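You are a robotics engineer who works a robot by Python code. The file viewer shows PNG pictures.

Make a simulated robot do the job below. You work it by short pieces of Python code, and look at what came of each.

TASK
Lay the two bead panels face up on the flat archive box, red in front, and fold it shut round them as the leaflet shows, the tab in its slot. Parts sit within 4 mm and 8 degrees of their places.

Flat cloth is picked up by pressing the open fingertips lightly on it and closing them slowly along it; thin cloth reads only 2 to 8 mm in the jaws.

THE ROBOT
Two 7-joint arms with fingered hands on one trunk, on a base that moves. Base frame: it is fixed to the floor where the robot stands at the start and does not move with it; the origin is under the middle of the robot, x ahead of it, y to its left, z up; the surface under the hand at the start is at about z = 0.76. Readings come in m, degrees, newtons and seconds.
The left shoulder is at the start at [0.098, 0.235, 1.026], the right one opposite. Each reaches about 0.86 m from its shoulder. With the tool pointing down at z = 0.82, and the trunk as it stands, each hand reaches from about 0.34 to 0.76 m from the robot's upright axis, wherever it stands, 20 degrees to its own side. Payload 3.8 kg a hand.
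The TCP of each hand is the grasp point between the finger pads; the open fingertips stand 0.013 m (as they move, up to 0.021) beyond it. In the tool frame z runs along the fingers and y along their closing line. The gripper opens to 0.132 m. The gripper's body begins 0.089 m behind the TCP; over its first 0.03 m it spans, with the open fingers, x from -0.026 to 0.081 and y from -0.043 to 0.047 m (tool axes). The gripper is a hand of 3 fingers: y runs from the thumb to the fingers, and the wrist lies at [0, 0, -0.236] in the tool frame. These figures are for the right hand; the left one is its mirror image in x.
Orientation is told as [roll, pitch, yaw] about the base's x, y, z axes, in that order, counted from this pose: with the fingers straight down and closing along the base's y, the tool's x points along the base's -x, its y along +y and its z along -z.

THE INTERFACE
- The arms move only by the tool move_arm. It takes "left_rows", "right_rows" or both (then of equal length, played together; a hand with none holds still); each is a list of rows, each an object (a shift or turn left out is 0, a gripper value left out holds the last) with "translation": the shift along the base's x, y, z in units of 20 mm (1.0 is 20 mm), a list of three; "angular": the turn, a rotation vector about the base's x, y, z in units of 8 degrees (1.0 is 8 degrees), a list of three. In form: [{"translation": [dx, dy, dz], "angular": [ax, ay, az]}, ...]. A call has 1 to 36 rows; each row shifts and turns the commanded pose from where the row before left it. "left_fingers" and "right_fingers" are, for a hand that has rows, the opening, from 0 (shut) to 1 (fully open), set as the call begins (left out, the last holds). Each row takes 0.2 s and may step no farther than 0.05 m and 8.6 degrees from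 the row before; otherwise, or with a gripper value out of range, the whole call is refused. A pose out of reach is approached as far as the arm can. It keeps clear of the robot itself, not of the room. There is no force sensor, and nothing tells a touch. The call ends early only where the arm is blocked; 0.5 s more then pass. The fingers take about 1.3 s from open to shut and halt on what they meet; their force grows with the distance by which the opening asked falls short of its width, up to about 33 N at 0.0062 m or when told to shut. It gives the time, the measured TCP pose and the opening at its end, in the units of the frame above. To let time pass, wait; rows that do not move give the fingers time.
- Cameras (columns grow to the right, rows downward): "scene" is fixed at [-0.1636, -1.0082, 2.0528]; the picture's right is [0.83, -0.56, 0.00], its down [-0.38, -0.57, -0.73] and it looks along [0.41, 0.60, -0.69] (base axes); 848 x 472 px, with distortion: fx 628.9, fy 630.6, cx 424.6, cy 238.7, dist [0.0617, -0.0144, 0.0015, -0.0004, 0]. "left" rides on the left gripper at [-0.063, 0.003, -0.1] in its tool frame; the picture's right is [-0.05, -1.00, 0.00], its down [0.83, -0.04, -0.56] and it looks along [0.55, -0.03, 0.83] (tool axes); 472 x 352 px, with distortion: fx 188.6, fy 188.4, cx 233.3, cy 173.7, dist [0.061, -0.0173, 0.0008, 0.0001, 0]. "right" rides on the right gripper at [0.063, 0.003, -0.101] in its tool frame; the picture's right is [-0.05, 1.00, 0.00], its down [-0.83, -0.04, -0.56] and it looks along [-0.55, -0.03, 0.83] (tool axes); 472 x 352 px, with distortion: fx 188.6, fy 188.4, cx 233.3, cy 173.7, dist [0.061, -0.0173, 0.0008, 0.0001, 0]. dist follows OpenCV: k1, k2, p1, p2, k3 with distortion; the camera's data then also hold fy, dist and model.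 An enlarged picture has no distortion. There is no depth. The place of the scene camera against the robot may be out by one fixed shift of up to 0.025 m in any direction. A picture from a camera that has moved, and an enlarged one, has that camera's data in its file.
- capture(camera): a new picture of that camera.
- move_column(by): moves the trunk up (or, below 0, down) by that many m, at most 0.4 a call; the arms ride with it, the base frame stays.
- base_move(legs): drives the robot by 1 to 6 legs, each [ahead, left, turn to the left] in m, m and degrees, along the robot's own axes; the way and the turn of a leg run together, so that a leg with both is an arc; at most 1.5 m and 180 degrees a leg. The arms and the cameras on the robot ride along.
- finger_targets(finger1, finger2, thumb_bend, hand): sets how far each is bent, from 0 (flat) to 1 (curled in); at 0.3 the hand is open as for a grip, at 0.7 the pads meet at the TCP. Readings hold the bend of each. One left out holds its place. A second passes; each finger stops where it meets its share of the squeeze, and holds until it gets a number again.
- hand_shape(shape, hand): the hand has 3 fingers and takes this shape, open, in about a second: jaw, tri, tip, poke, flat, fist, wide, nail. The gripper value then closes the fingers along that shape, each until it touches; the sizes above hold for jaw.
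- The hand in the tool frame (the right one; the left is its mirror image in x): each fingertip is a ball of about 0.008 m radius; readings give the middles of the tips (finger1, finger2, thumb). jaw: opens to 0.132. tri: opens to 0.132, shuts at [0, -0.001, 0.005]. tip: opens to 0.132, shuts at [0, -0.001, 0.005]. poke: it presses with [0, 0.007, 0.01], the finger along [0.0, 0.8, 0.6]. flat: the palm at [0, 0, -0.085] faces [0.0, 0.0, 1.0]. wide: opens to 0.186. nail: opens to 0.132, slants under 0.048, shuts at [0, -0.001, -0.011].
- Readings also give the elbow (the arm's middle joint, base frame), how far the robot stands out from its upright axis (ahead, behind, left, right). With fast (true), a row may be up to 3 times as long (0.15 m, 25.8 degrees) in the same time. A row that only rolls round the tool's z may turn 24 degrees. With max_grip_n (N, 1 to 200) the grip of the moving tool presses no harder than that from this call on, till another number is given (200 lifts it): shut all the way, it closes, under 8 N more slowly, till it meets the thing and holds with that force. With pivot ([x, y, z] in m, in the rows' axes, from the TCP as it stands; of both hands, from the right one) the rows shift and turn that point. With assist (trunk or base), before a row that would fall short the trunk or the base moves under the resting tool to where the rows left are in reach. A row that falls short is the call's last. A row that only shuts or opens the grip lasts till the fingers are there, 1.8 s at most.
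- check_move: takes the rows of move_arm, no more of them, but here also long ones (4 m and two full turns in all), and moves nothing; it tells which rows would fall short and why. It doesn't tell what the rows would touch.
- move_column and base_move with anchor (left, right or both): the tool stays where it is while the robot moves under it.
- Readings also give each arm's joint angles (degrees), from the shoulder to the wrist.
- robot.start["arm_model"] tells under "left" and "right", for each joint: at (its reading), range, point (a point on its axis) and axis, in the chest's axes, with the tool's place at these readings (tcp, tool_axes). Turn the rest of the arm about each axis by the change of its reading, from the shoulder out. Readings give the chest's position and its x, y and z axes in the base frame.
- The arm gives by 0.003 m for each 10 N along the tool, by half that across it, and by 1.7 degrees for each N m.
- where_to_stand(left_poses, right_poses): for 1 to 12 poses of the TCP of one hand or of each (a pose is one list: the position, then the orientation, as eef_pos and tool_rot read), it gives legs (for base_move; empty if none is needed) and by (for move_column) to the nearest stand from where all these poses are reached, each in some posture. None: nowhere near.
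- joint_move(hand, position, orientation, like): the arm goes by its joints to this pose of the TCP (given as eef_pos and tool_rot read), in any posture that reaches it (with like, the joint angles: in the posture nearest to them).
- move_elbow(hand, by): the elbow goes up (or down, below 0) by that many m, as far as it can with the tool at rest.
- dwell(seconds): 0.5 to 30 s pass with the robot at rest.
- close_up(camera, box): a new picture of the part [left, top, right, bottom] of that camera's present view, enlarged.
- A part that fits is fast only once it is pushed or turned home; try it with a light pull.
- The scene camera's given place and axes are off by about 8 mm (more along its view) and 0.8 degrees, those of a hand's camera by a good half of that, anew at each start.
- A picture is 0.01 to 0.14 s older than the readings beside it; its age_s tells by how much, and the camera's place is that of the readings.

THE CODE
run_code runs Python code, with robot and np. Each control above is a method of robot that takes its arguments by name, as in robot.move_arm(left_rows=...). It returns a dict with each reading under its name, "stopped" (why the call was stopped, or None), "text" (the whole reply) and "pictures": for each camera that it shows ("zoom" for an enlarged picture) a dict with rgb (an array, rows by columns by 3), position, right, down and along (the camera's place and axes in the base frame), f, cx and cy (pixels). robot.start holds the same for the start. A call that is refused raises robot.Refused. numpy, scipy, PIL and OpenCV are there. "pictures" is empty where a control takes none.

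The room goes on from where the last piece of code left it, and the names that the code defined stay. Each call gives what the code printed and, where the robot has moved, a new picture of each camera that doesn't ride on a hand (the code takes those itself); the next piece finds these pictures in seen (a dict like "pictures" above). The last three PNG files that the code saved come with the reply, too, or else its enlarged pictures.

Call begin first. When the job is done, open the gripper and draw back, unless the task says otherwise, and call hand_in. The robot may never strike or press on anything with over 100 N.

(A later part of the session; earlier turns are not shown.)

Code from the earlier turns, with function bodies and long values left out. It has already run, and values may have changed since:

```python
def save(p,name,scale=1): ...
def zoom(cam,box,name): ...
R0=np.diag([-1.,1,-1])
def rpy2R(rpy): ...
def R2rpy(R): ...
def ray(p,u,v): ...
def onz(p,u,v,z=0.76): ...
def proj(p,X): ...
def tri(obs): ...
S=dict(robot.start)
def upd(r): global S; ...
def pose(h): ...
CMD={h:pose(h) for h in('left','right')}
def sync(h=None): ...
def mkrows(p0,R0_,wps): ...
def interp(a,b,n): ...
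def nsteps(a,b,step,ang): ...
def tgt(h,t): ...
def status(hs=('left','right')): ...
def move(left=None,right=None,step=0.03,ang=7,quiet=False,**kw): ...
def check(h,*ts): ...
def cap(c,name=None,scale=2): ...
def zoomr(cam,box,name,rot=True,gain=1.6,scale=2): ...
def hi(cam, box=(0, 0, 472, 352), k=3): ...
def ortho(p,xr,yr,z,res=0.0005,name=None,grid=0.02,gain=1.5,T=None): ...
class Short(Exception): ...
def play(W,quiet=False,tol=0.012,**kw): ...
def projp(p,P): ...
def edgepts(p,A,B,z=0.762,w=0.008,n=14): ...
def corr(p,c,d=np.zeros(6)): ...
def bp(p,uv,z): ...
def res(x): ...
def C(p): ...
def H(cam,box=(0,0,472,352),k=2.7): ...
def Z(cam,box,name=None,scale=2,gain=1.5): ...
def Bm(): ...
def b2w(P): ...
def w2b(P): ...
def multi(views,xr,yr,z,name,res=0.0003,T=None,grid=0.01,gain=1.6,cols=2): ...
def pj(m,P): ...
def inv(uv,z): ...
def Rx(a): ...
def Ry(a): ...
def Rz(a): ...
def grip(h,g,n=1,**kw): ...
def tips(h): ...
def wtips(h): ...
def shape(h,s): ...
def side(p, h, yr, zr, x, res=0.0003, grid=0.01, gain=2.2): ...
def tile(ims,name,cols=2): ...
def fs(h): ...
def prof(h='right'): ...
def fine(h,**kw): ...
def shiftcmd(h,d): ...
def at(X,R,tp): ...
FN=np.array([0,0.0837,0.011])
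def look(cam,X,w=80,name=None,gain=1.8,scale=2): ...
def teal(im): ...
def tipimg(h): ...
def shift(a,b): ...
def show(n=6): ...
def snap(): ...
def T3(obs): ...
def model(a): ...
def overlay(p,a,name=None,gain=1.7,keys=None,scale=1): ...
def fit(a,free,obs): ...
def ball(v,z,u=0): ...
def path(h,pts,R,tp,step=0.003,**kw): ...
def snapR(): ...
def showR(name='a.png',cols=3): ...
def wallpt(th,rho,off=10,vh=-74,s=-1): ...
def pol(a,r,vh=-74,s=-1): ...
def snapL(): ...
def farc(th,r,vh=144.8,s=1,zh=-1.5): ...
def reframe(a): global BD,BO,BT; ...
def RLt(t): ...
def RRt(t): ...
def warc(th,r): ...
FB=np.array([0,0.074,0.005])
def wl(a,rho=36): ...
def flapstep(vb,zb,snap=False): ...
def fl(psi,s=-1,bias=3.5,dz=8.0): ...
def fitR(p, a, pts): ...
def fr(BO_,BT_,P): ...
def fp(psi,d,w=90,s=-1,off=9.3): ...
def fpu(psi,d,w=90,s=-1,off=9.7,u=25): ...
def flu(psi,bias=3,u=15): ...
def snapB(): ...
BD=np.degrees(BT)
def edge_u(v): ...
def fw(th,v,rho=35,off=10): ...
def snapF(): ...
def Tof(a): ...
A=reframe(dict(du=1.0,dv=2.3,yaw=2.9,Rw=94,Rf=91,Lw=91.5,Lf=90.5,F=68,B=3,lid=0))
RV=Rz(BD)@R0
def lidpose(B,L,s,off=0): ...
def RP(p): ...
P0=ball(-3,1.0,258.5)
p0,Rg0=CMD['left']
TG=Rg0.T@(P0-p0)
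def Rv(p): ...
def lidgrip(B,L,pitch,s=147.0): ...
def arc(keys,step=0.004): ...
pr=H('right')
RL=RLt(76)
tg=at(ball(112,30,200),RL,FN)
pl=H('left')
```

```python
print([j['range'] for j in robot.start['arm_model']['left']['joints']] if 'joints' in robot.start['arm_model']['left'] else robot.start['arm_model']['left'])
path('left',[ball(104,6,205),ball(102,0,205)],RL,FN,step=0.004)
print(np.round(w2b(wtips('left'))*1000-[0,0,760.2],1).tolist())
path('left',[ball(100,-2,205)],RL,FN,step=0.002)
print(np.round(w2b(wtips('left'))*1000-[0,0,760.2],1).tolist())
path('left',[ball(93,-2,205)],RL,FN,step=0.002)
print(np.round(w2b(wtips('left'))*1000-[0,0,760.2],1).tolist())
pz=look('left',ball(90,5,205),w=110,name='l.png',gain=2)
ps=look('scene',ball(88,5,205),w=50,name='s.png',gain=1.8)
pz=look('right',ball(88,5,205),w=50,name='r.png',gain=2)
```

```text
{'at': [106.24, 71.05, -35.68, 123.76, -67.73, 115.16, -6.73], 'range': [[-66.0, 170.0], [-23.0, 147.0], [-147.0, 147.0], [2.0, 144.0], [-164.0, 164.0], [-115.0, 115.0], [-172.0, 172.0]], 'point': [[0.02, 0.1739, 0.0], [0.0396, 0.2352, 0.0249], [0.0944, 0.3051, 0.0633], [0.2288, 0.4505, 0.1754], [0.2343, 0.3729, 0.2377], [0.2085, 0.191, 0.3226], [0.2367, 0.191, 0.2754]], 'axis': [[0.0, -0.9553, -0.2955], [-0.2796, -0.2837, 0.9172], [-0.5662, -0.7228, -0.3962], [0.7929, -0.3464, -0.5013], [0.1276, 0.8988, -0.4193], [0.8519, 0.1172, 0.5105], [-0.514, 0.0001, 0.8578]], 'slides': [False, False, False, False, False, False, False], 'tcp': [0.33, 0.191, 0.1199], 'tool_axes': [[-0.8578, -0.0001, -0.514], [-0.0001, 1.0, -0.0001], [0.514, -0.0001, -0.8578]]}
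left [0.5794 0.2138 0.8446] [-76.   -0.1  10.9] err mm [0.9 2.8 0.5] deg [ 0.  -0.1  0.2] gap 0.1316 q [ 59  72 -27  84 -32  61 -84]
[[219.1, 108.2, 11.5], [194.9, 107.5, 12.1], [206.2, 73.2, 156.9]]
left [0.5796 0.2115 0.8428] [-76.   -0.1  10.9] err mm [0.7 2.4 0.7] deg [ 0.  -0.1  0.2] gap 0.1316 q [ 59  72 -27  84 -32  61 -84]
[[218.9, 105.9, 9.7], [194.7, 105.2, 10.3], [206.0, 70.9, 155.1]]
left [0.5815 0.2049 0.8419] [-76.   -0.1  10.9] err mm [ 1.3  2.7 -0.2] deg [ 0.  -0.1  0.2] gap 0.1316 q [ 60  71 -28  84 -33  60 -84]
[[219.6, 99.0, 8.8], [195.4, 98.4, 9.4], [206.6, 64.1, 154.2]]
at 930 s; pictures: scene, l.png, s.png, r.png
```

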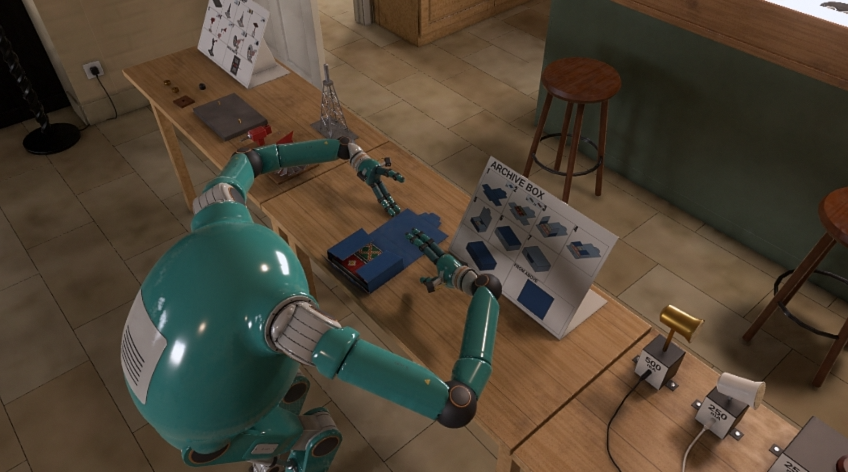

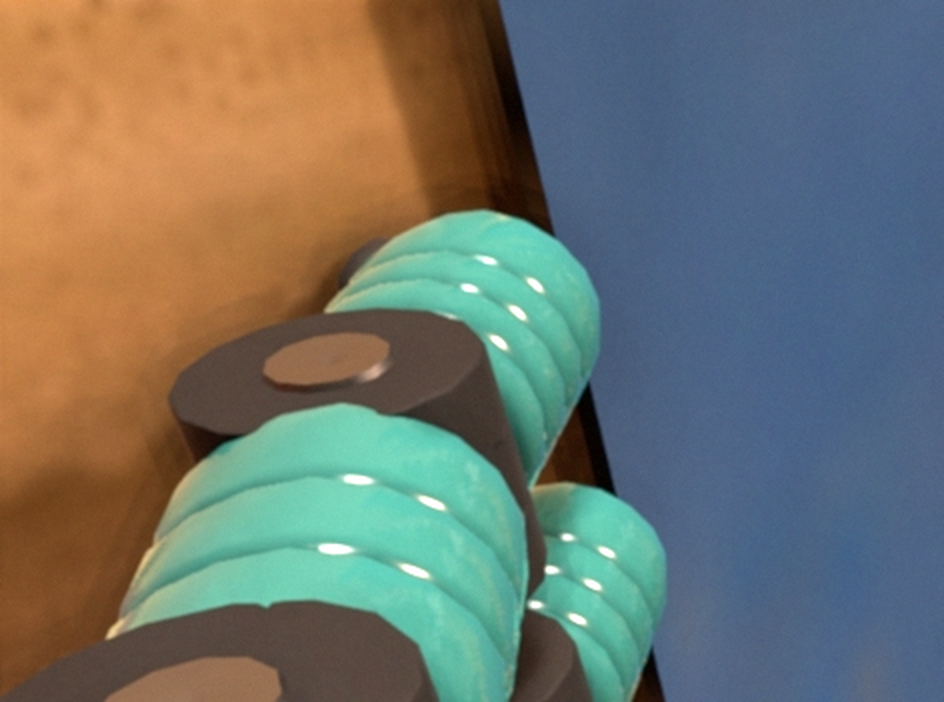

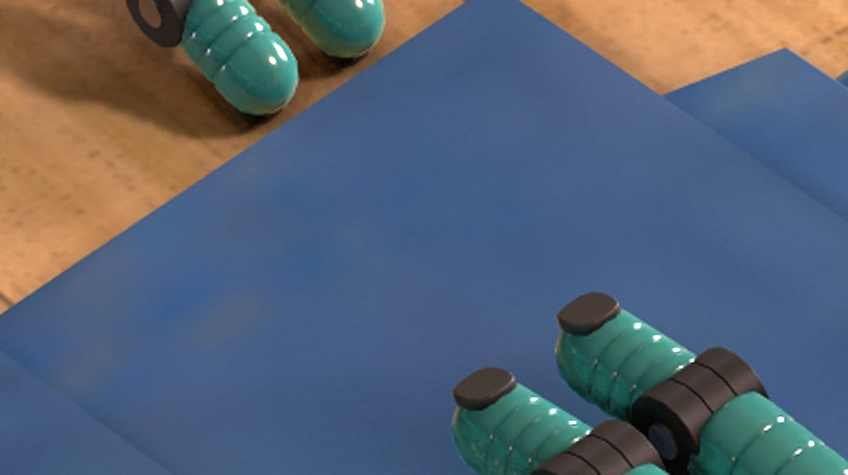

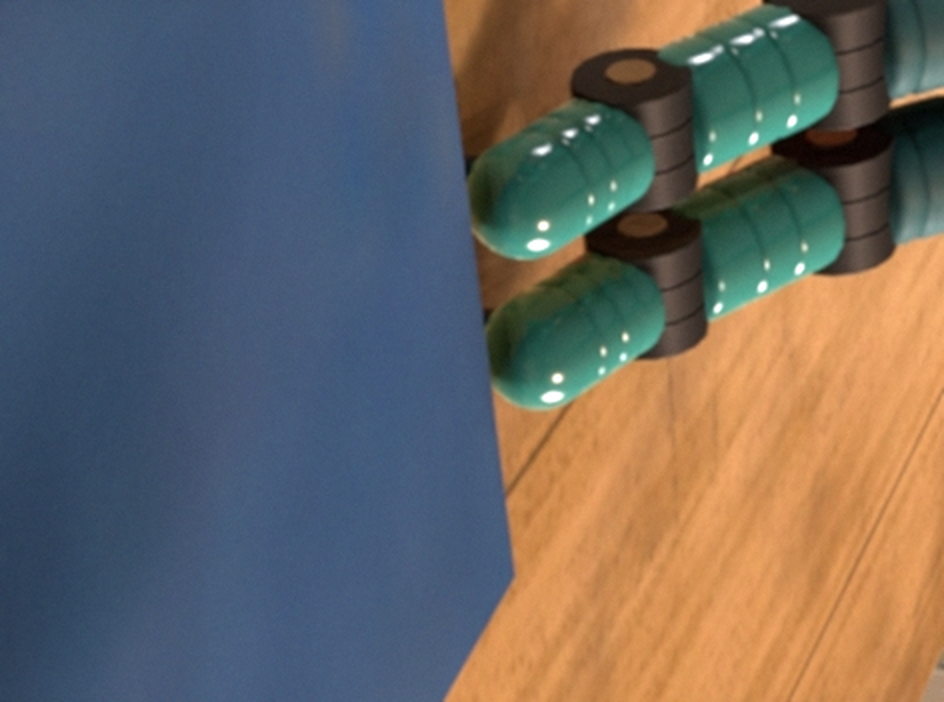

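```python
RL=RLt(82)
path('left',[ball(93,-2.8,205)],RL,FN,step=0.002)
print(np.round(w2b(wtips('left'))*1000-[0,0,760.2],1).tolist())
path('left',[ball(82,-2.8,205)],RL,FN,step=0.0015)
print(np.round(w2b(wtips('left'))*1000-[0,0,760.2],1).tolist())
pz=look('left',ball(90,5,205),w=110,name='l.png',gain=2)
ps=look('scene',ball(88,5,205),w=50,name='s.png',gain=1.8)
pl=H('left'); overlay(pl,dict(A,B=1.8),'l2.png')
```

```text
left [0.5795 0.213  0.8439] [-82.   -0.3  11. ] err mm [0.9 2.1 2.1] deg [ 0.1 -0.3  0.3] gap 0.1316 q [ 56  68 -24  81 -29  62 -88]
[[219.4, 99.7, 9.9], [195.2, 99.1, 10.4], [205.9, 80.1, 158.1]]
left [0.5815 0.2026 0.8431] [-81.9  -0.2  10.9] err mm [0.9 2.6 1.3] deg [ 0.1 -0.2  0.2] gap 0.1316 q [ 58  68 -26  82 -28  61 -88]
[[219.3, 89.2, 9.1], [195.1, 88.6, 9.6], [206.0, 69.4, 157.2]]
at 934 s; pictures: scene, l.png, s.png, l2.png
```

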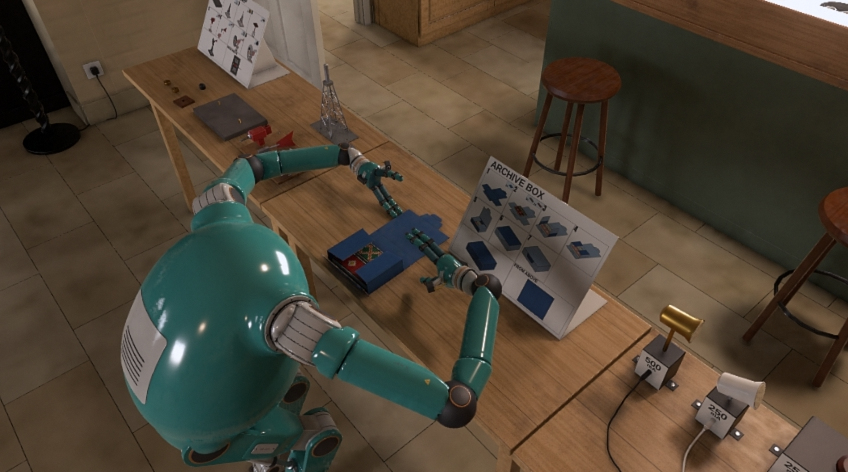

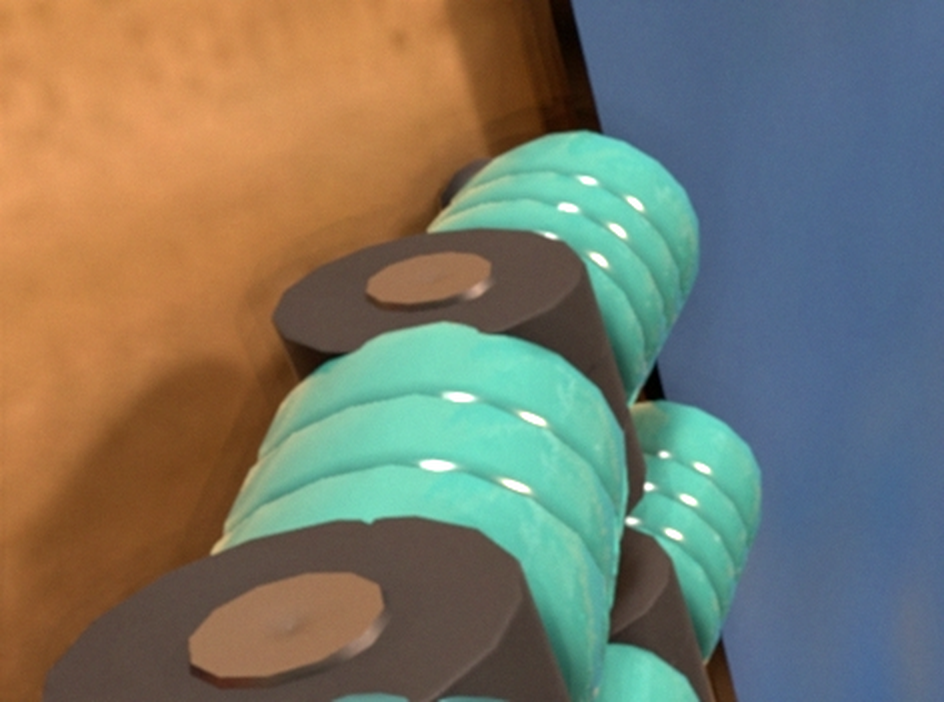

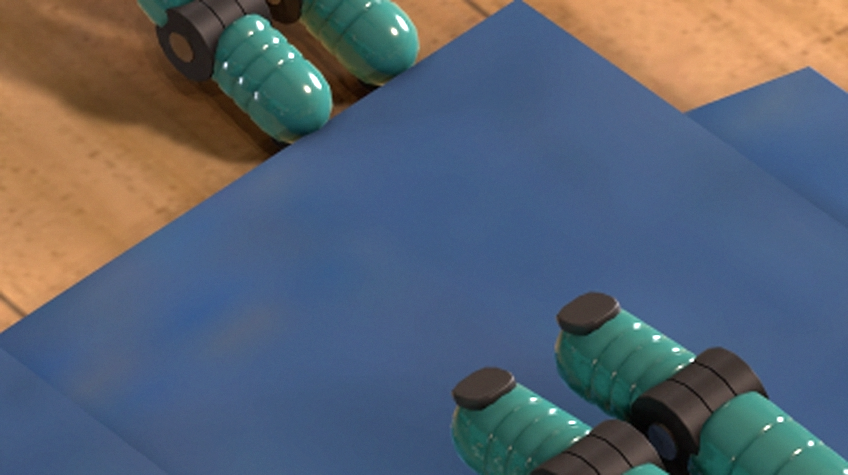

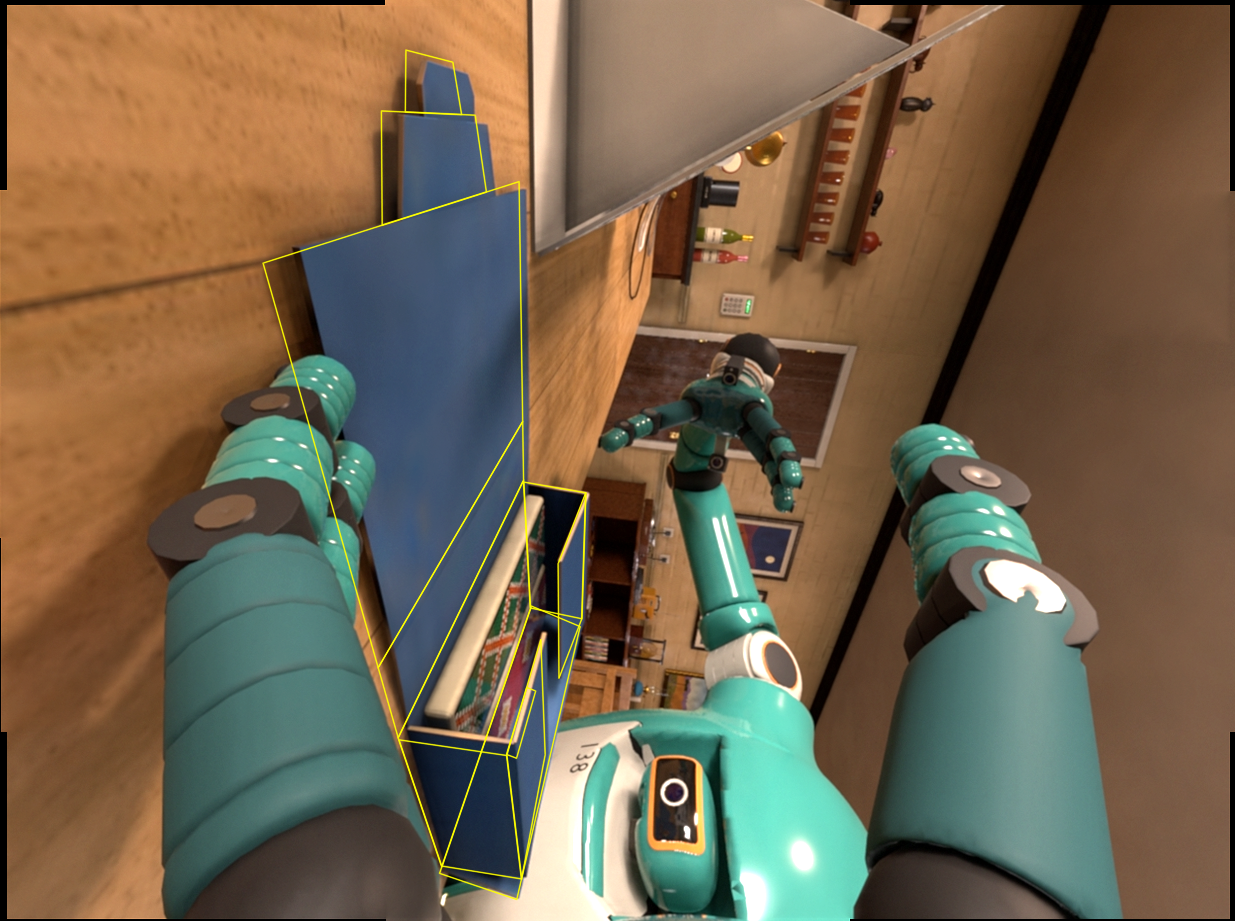

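```python
a=fit(dict(A,B=1.8),['du','dv','yaw','B'],[(pl,'lid',3,(297,249)),(pl,'lid',2,(525,190)),(pl,'Lw',1,(410,728)),(pl,'Lw',2,(516,738)),(pl,'lip',3,(401,115)),(pl,'lip',2,(488,125)),(pl,'Rw',2,(589,494))])
path('left',[ball(92,-1,205),ball(105,15,215)],RL,FN,step=0.005)
move(left=at(ball(108,30,224),RLt(22),FB))
pl=H('left'); overlay(pl,a,'l.png')
pr=H('right'); overlay(pr,a,'r.png')
```

```text
{'du': -2.1, 'dv': -4.2, 'yaw': -1.6, 'Rw': 94, 'Rf': 91, 'Lw': 91.5, 'Lf': 90.5, 'F': 68, 'B': 1.7, 'lid': 0} res [ 0  0  0  0 -5 -4 -5  1  1  2 -2  0 -2 -2]
left [0.588  0.2264 0.8601] [-82.   -0.2  11. ] err mm [1.8 1.9 0.5] deg [ 0.  -0.2  0.3] gap 0.1315 q [ 59  70 -25  79 -27  65 -88]
left [0.6068 0.1664 0.8217] [-22.2  -0.3  10.8] err mm [ 0.1  2.1 -0.9] deg [-0.1 -0.3  0.1] gap 0.1315 q [102  66 -59  86 -79  77 -37]
at 938 s; pictures: scene, l.png, r.png
```

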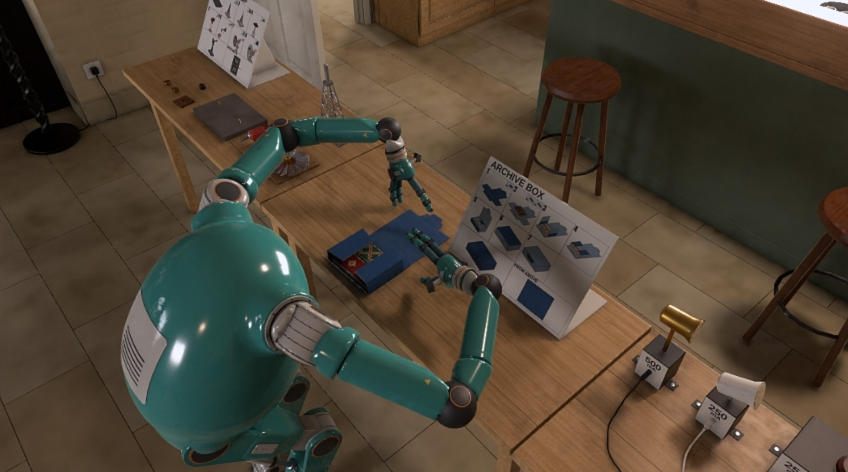

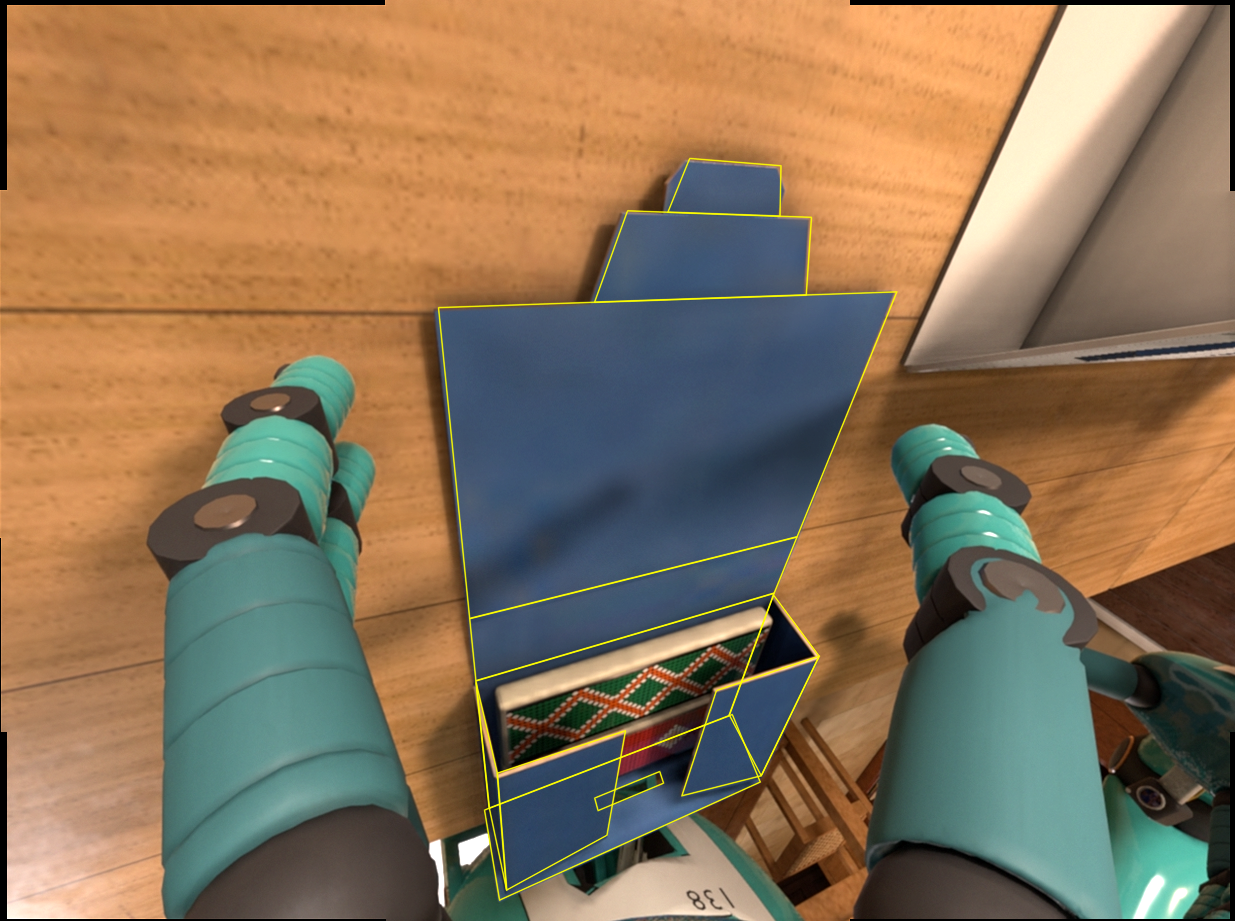

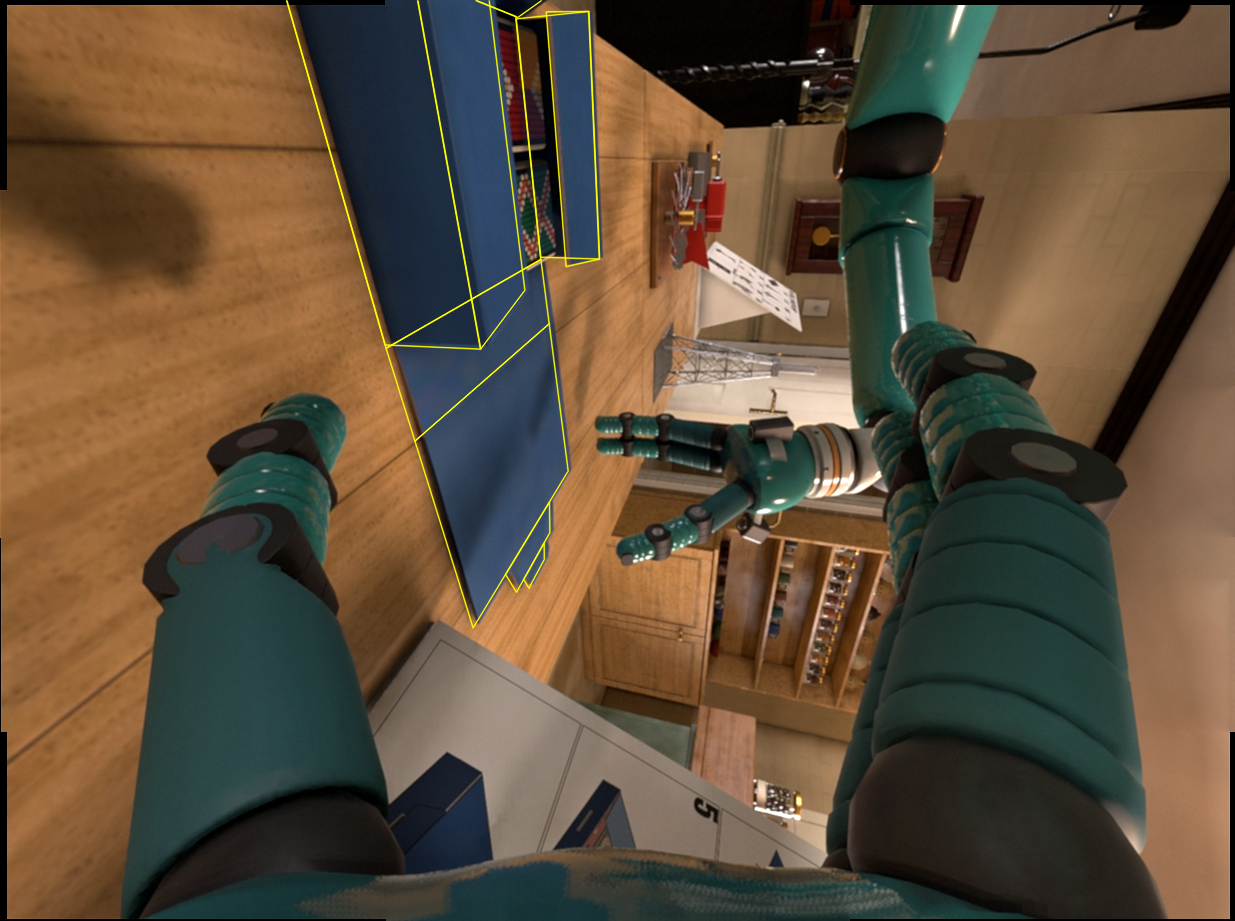

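```python
A=reframe(a); RV=Rz(BD)@R0
R22=RLt(22)
path('left',[ball(100,14,222),ball(99,8.3,222)],R22,FB,step=0.004)
print(np.round(w2b(wtips('left'))*1000-[0,0,760.2],1).tolist())
path('left',[ball(92,8.3,222)],R22,FB,step=0.002)
print(np.round(w2b(wtips('left'))*1000-[0,0,760.2],1).tolist())
p0,Rg0=CMD['left']; C0=ball(84.3,6,222); TC=Rg0.T@(C0-p0)
w=[]
N=20
for i in range(1,N+1):
    f=i/N; cz=6+22*f; cv=84.3-4.5*f; sl=np.degrees(np.arcsin((cz-6)/157))*1.2
    w.append(at(ball(cv,cz,222-2.2*f*f),Rv(sl)@RLt(22+70*f),TC))
play({'left':w})
print(np.round(w2b(wtips('left'))*1000-[0,0,760.2],1).tolist())
pl=H('left'); overlay(pl,dict(A,B=8,lid=3),'l.png')
pr=H('right'); overlay(pr,dict(A,B=8,lid=3),'r.png')
ps=look('scene',ball(88,20,215),w=70,name='s.png',gain=1.8)
```

```text
frame [0.3929 0.0777] 9.0773610674549 moved [-28.7296   8.4097] 2.7999999999999976
left [0.6081 0.1459 0.8009] [-22.   -0.3   9.2] err mm [1.  1.3 0. ] deg [ 0.  -0.3  0.1] gap 0.1315 q [102  64 -62  86 -80  75 -37]
[[236.0, 100.1, 8.5], [211.8, 99.2, 8.3], [223.2, -38.1, 65.7]]
left [0.6093 0.1409 0.7998] [-22.   -0.4   9.1] err mm [ 1.1  3.2 -1.1] deg [ 0.1 -0.4  0. ] gap 0.1315 q [102  63 -62  85 -81  75 -37]
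[[236.5, 95.0, 7.5], [212.3, 94.1, 7.2], [223.4, -43.2, 64.6]]
left [0.5852 0.2029 0.855 ] [-92.   -9.8   9.3] err mm [0.9 1.3 0.4] deg [ 0.  -0.1  0.2] gap 0.1315 q [  57   61  -20   76  -26   68 -101]
[[234.7, 85.9, 24.4], [210.7, 85.4, 20.9], [196.6, 92.3, 169.4]]
at 945 s; pictures: scene, l.png, r.png, s.png
```

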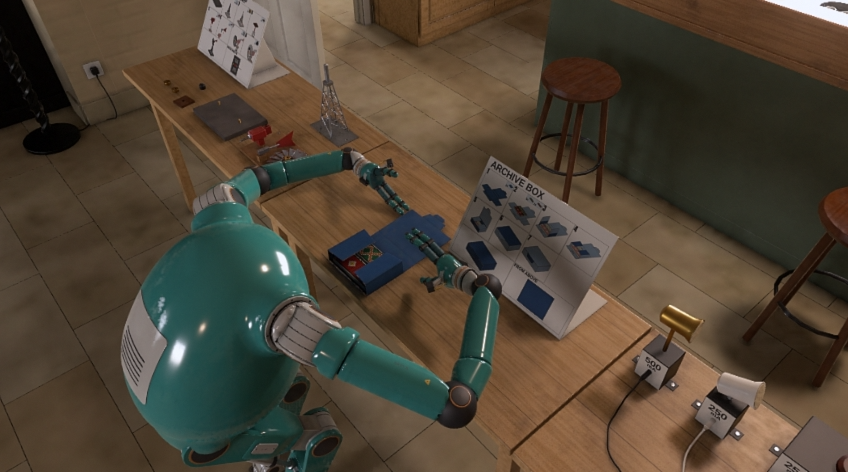

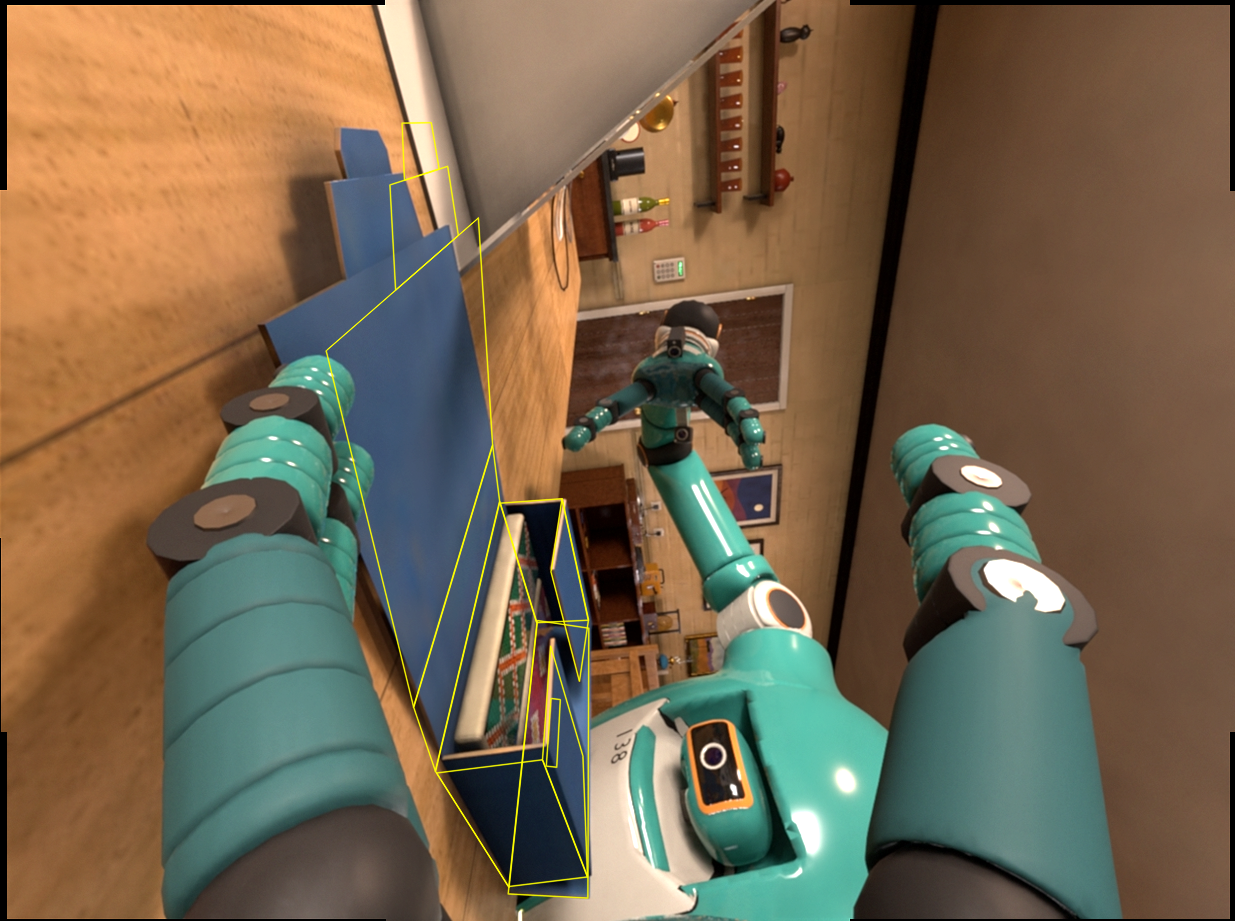

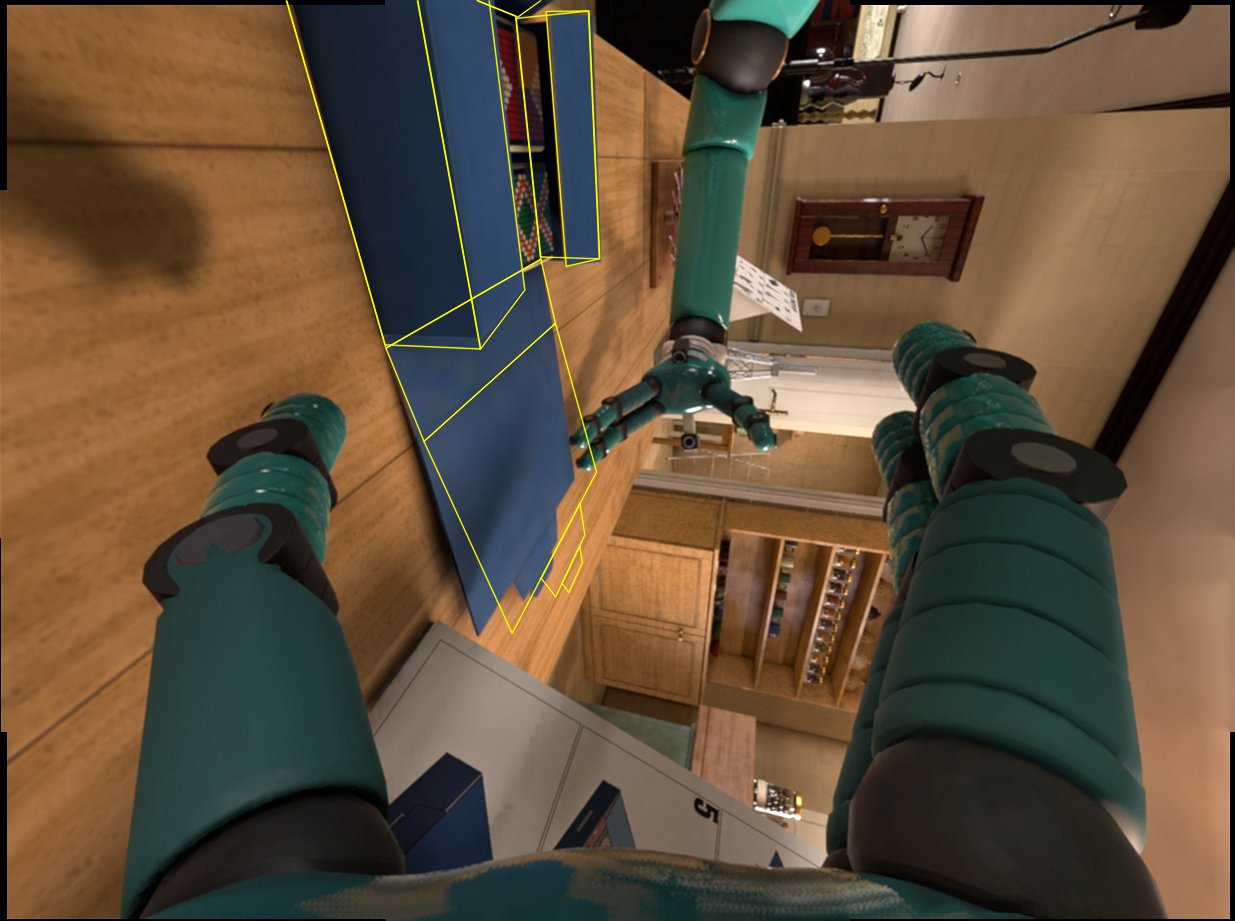

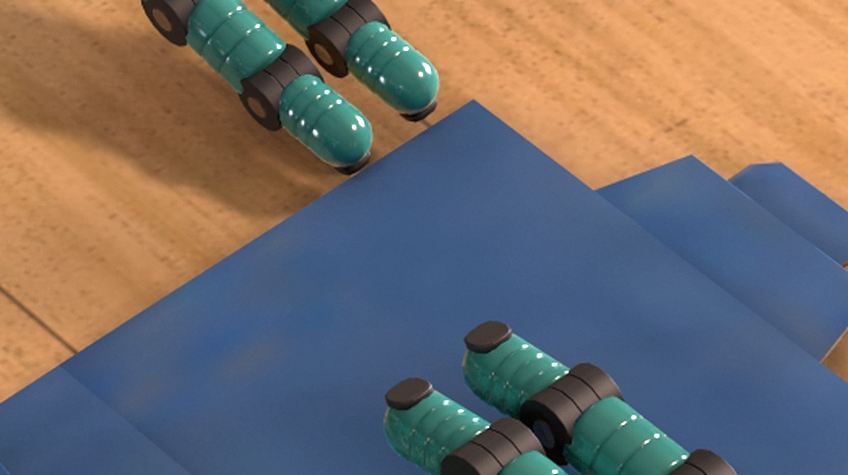

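```python
a=fit(dict(A,B=3),['du','dv','yaw','B','lid'],[(pl,'lid',3,(261,325)),(pl,'lid',2,(450,226)),(pl,'Lw',1,(443,758)),(pl,'Lw',2,(546,747)),(pl,'lip',3,(328,181)),(pl,'lip',2,(402,174)),(pl,'Rw',2,(565,499)),(pr,'lid',2,(478,634)),(pr,'lid',3,(573,479)),(pr,'Rw',2,(477,338)),(pr,'Rw',1,(385,334))])
print(np.round(model(a)['lid']*1000-[0,0,760.2],1))
ps=look('scene',ball(-100,10,215),w=70,name='s.png',gain=1.8)
pz=look('right',ball(88,15,215),w=50,name='r.png',gain=2)
```

```text
{'du': -1.3, 'dv': -0.3, 'yaw': -2.3, 'Rw': 94, 'Rf': 91, 'Lw': 91.5, 'Lf': 90.5, 'F': 68, 'B': 10.6, 'lid': -8.0} res [ 1  1  0 -1 -7  4 -4  2 -1  1  0 -2 -2  2 -2  4  1  0 -2  1 -8  1]
[[112.8  82.7   8.5]
 [105.8 -92.2   8.5]
 [239.1 -97.5  14.5]
 [246.1  77.3  14.5]]
at 945 s; pictures: s.png, r.png
```

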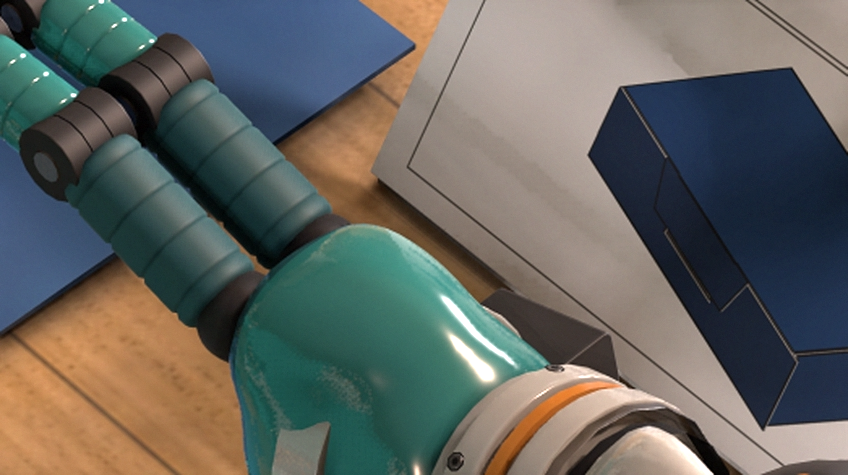

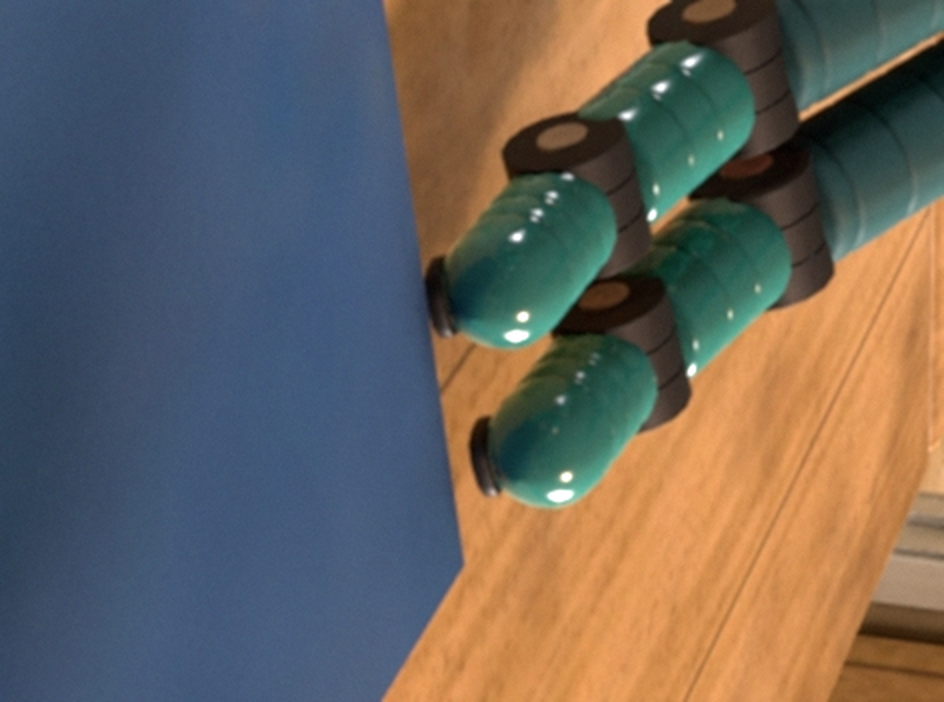

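```python
A=reframe(dict(a,B=7,lid=-3.5)); RV=Rz(BD)@R0
p,R=CMD['left']
move(left=(p+[0,0.025,0.01],R),step=0.008)
p,R=CMD['left']
move(left=(p+[0,0.0,0.05],R),step=0.02)
RPN=Rz(BD-8)@R0
move(left=(ball(20,110,264),RPN))
grip('left',0.76,3)
move(left=(ball(-2.5,45,264),RPN),step=0.02)
pl=H('left'); overlay(pl,A,'l.png')
pr=H('right'); overlay(pr,A,'r.png')
```

```text
frame [0.3917 0.0772] 6.777361067454899 moved [-29.9659   7.9083] 0.4999999999999975
left [0.5848 0.2272 0.8621] [-91.8  -9.8   9.2] err mm [ 0.5  0.6 -2.5] deg [ 0.2 -0.1  0.2] gap 0.1315 q [  57   62  -18   73  -25   72 -101]
left [0.5867 0.2304 0.9152] [-91.8  -9.8   9.2] err mm [2.4 3.8 0.6] deg [ 0.2 -0.1  0.2] gap 0.1315 q [ 58  66 -16  77 -24  70 -95]
left [0.6539 0.1307 0.8699] [-0.1 -0.1 -1.3] err mm [ 2.4  2.5 -0.3] deg [-0.1 -0.1 -0.1] gap 0.1315 q [121  45 -70  59 -89  98 -50]
left [0.6576 0.1073 0.8051] [-0.2 -0.2 -1.3] err mm [ 3.5  1.4 -0.1] deg [-0.2 -0.2 -0.1] gap 0.0995 q [116  41 -71  58 -91  92 -48]
at 954 s; pictures: scene, l.png, r.png
```

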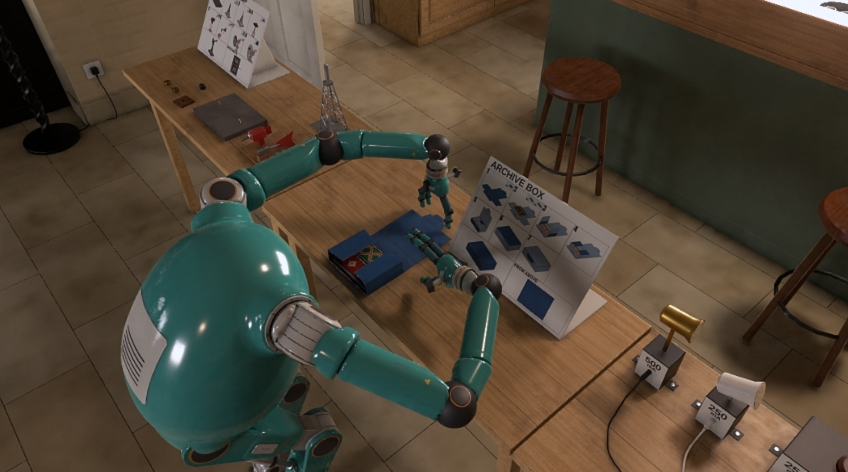

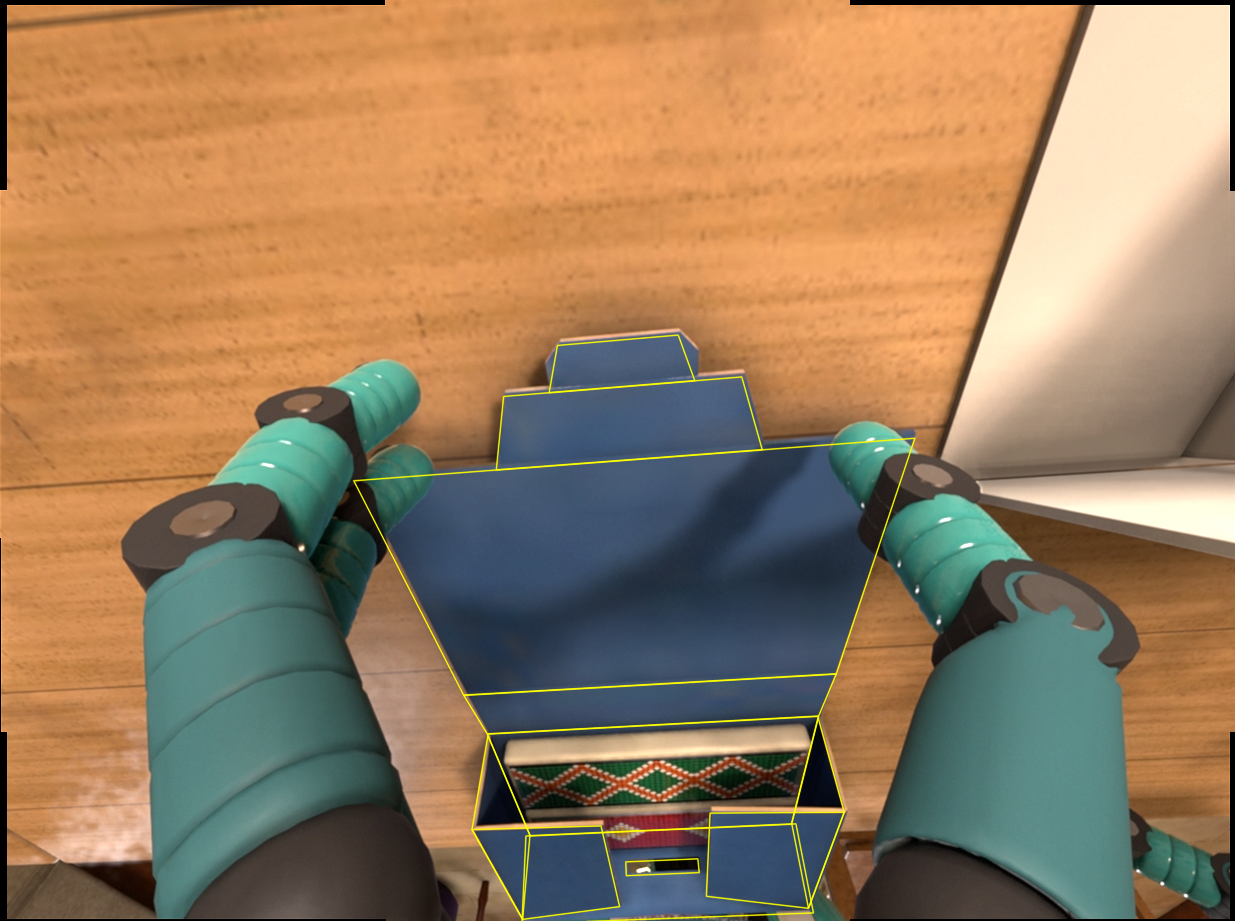

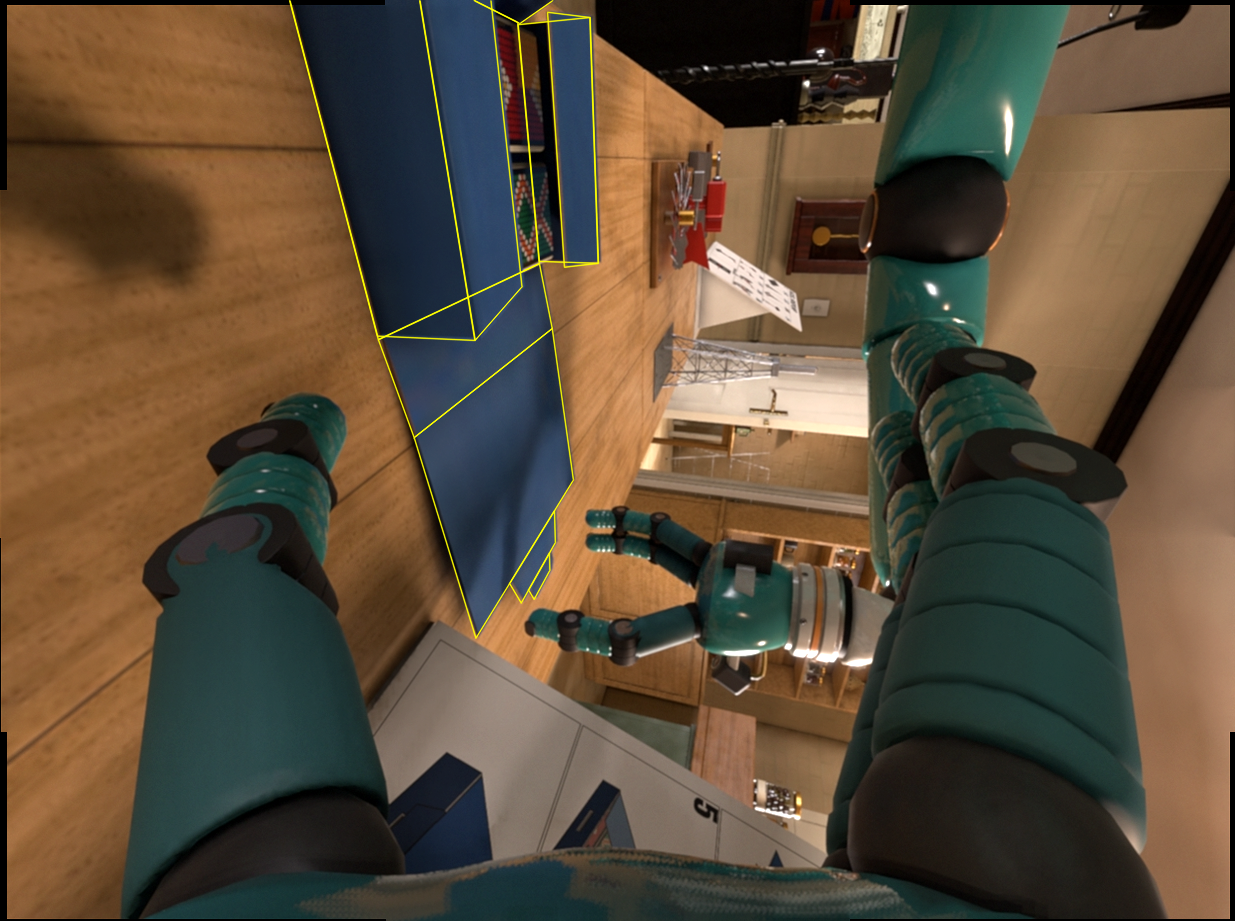

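```python
move(left=(ball(-2.5,14.3,262.5),RPN),step=0.005)
print(np.round(w2b(wtips('left'))*1000-[0,0,760.2],1).tolist())
ps=look('scene',ball(0,10,260),w=70,name='s0.png',gain=1.8)
grip('left',0.42,8,max_grip_n=6)
print(S['left_finger_gap'],S['left_bend'],S['left_fingertips'])
print(np.round(w2b(wtips('left'))*1000-[0,0,760.2],1).tolist())
ps=look('scene',ball(0,10,260),w=70,name='s.png',gain=1.8)
pl=H('left'); overlay(pl,A,'l.png')
```

```text
left [0.6538 0.1076 0.7753] [-0.2 -0.2 -1.3] err mm [1.2 1.9 0.8] deg [-0.2 -0.2 -0.1] gap 0.0995 q [113  40 -72  59 -92  89 -48]
[[283.8, 55.0, 10.1], [260.2, 58.2, 9.8], [255.4, -59.5, 11.2]]
0.0518 [0.58, 0.56, 0.52] [[-0.0124, 0.0281, 0.0054], [0.0128, 0.0311, 0.0047], [-0.0005, -0.0394, 0.0053]]
[[280.3, 25.3, 9.9], [255.7, 31.8, 10.5], [258.9, -39.9, 10.3]]
at 958 s; pictures: scene, s0.png, s.png, l.png
```

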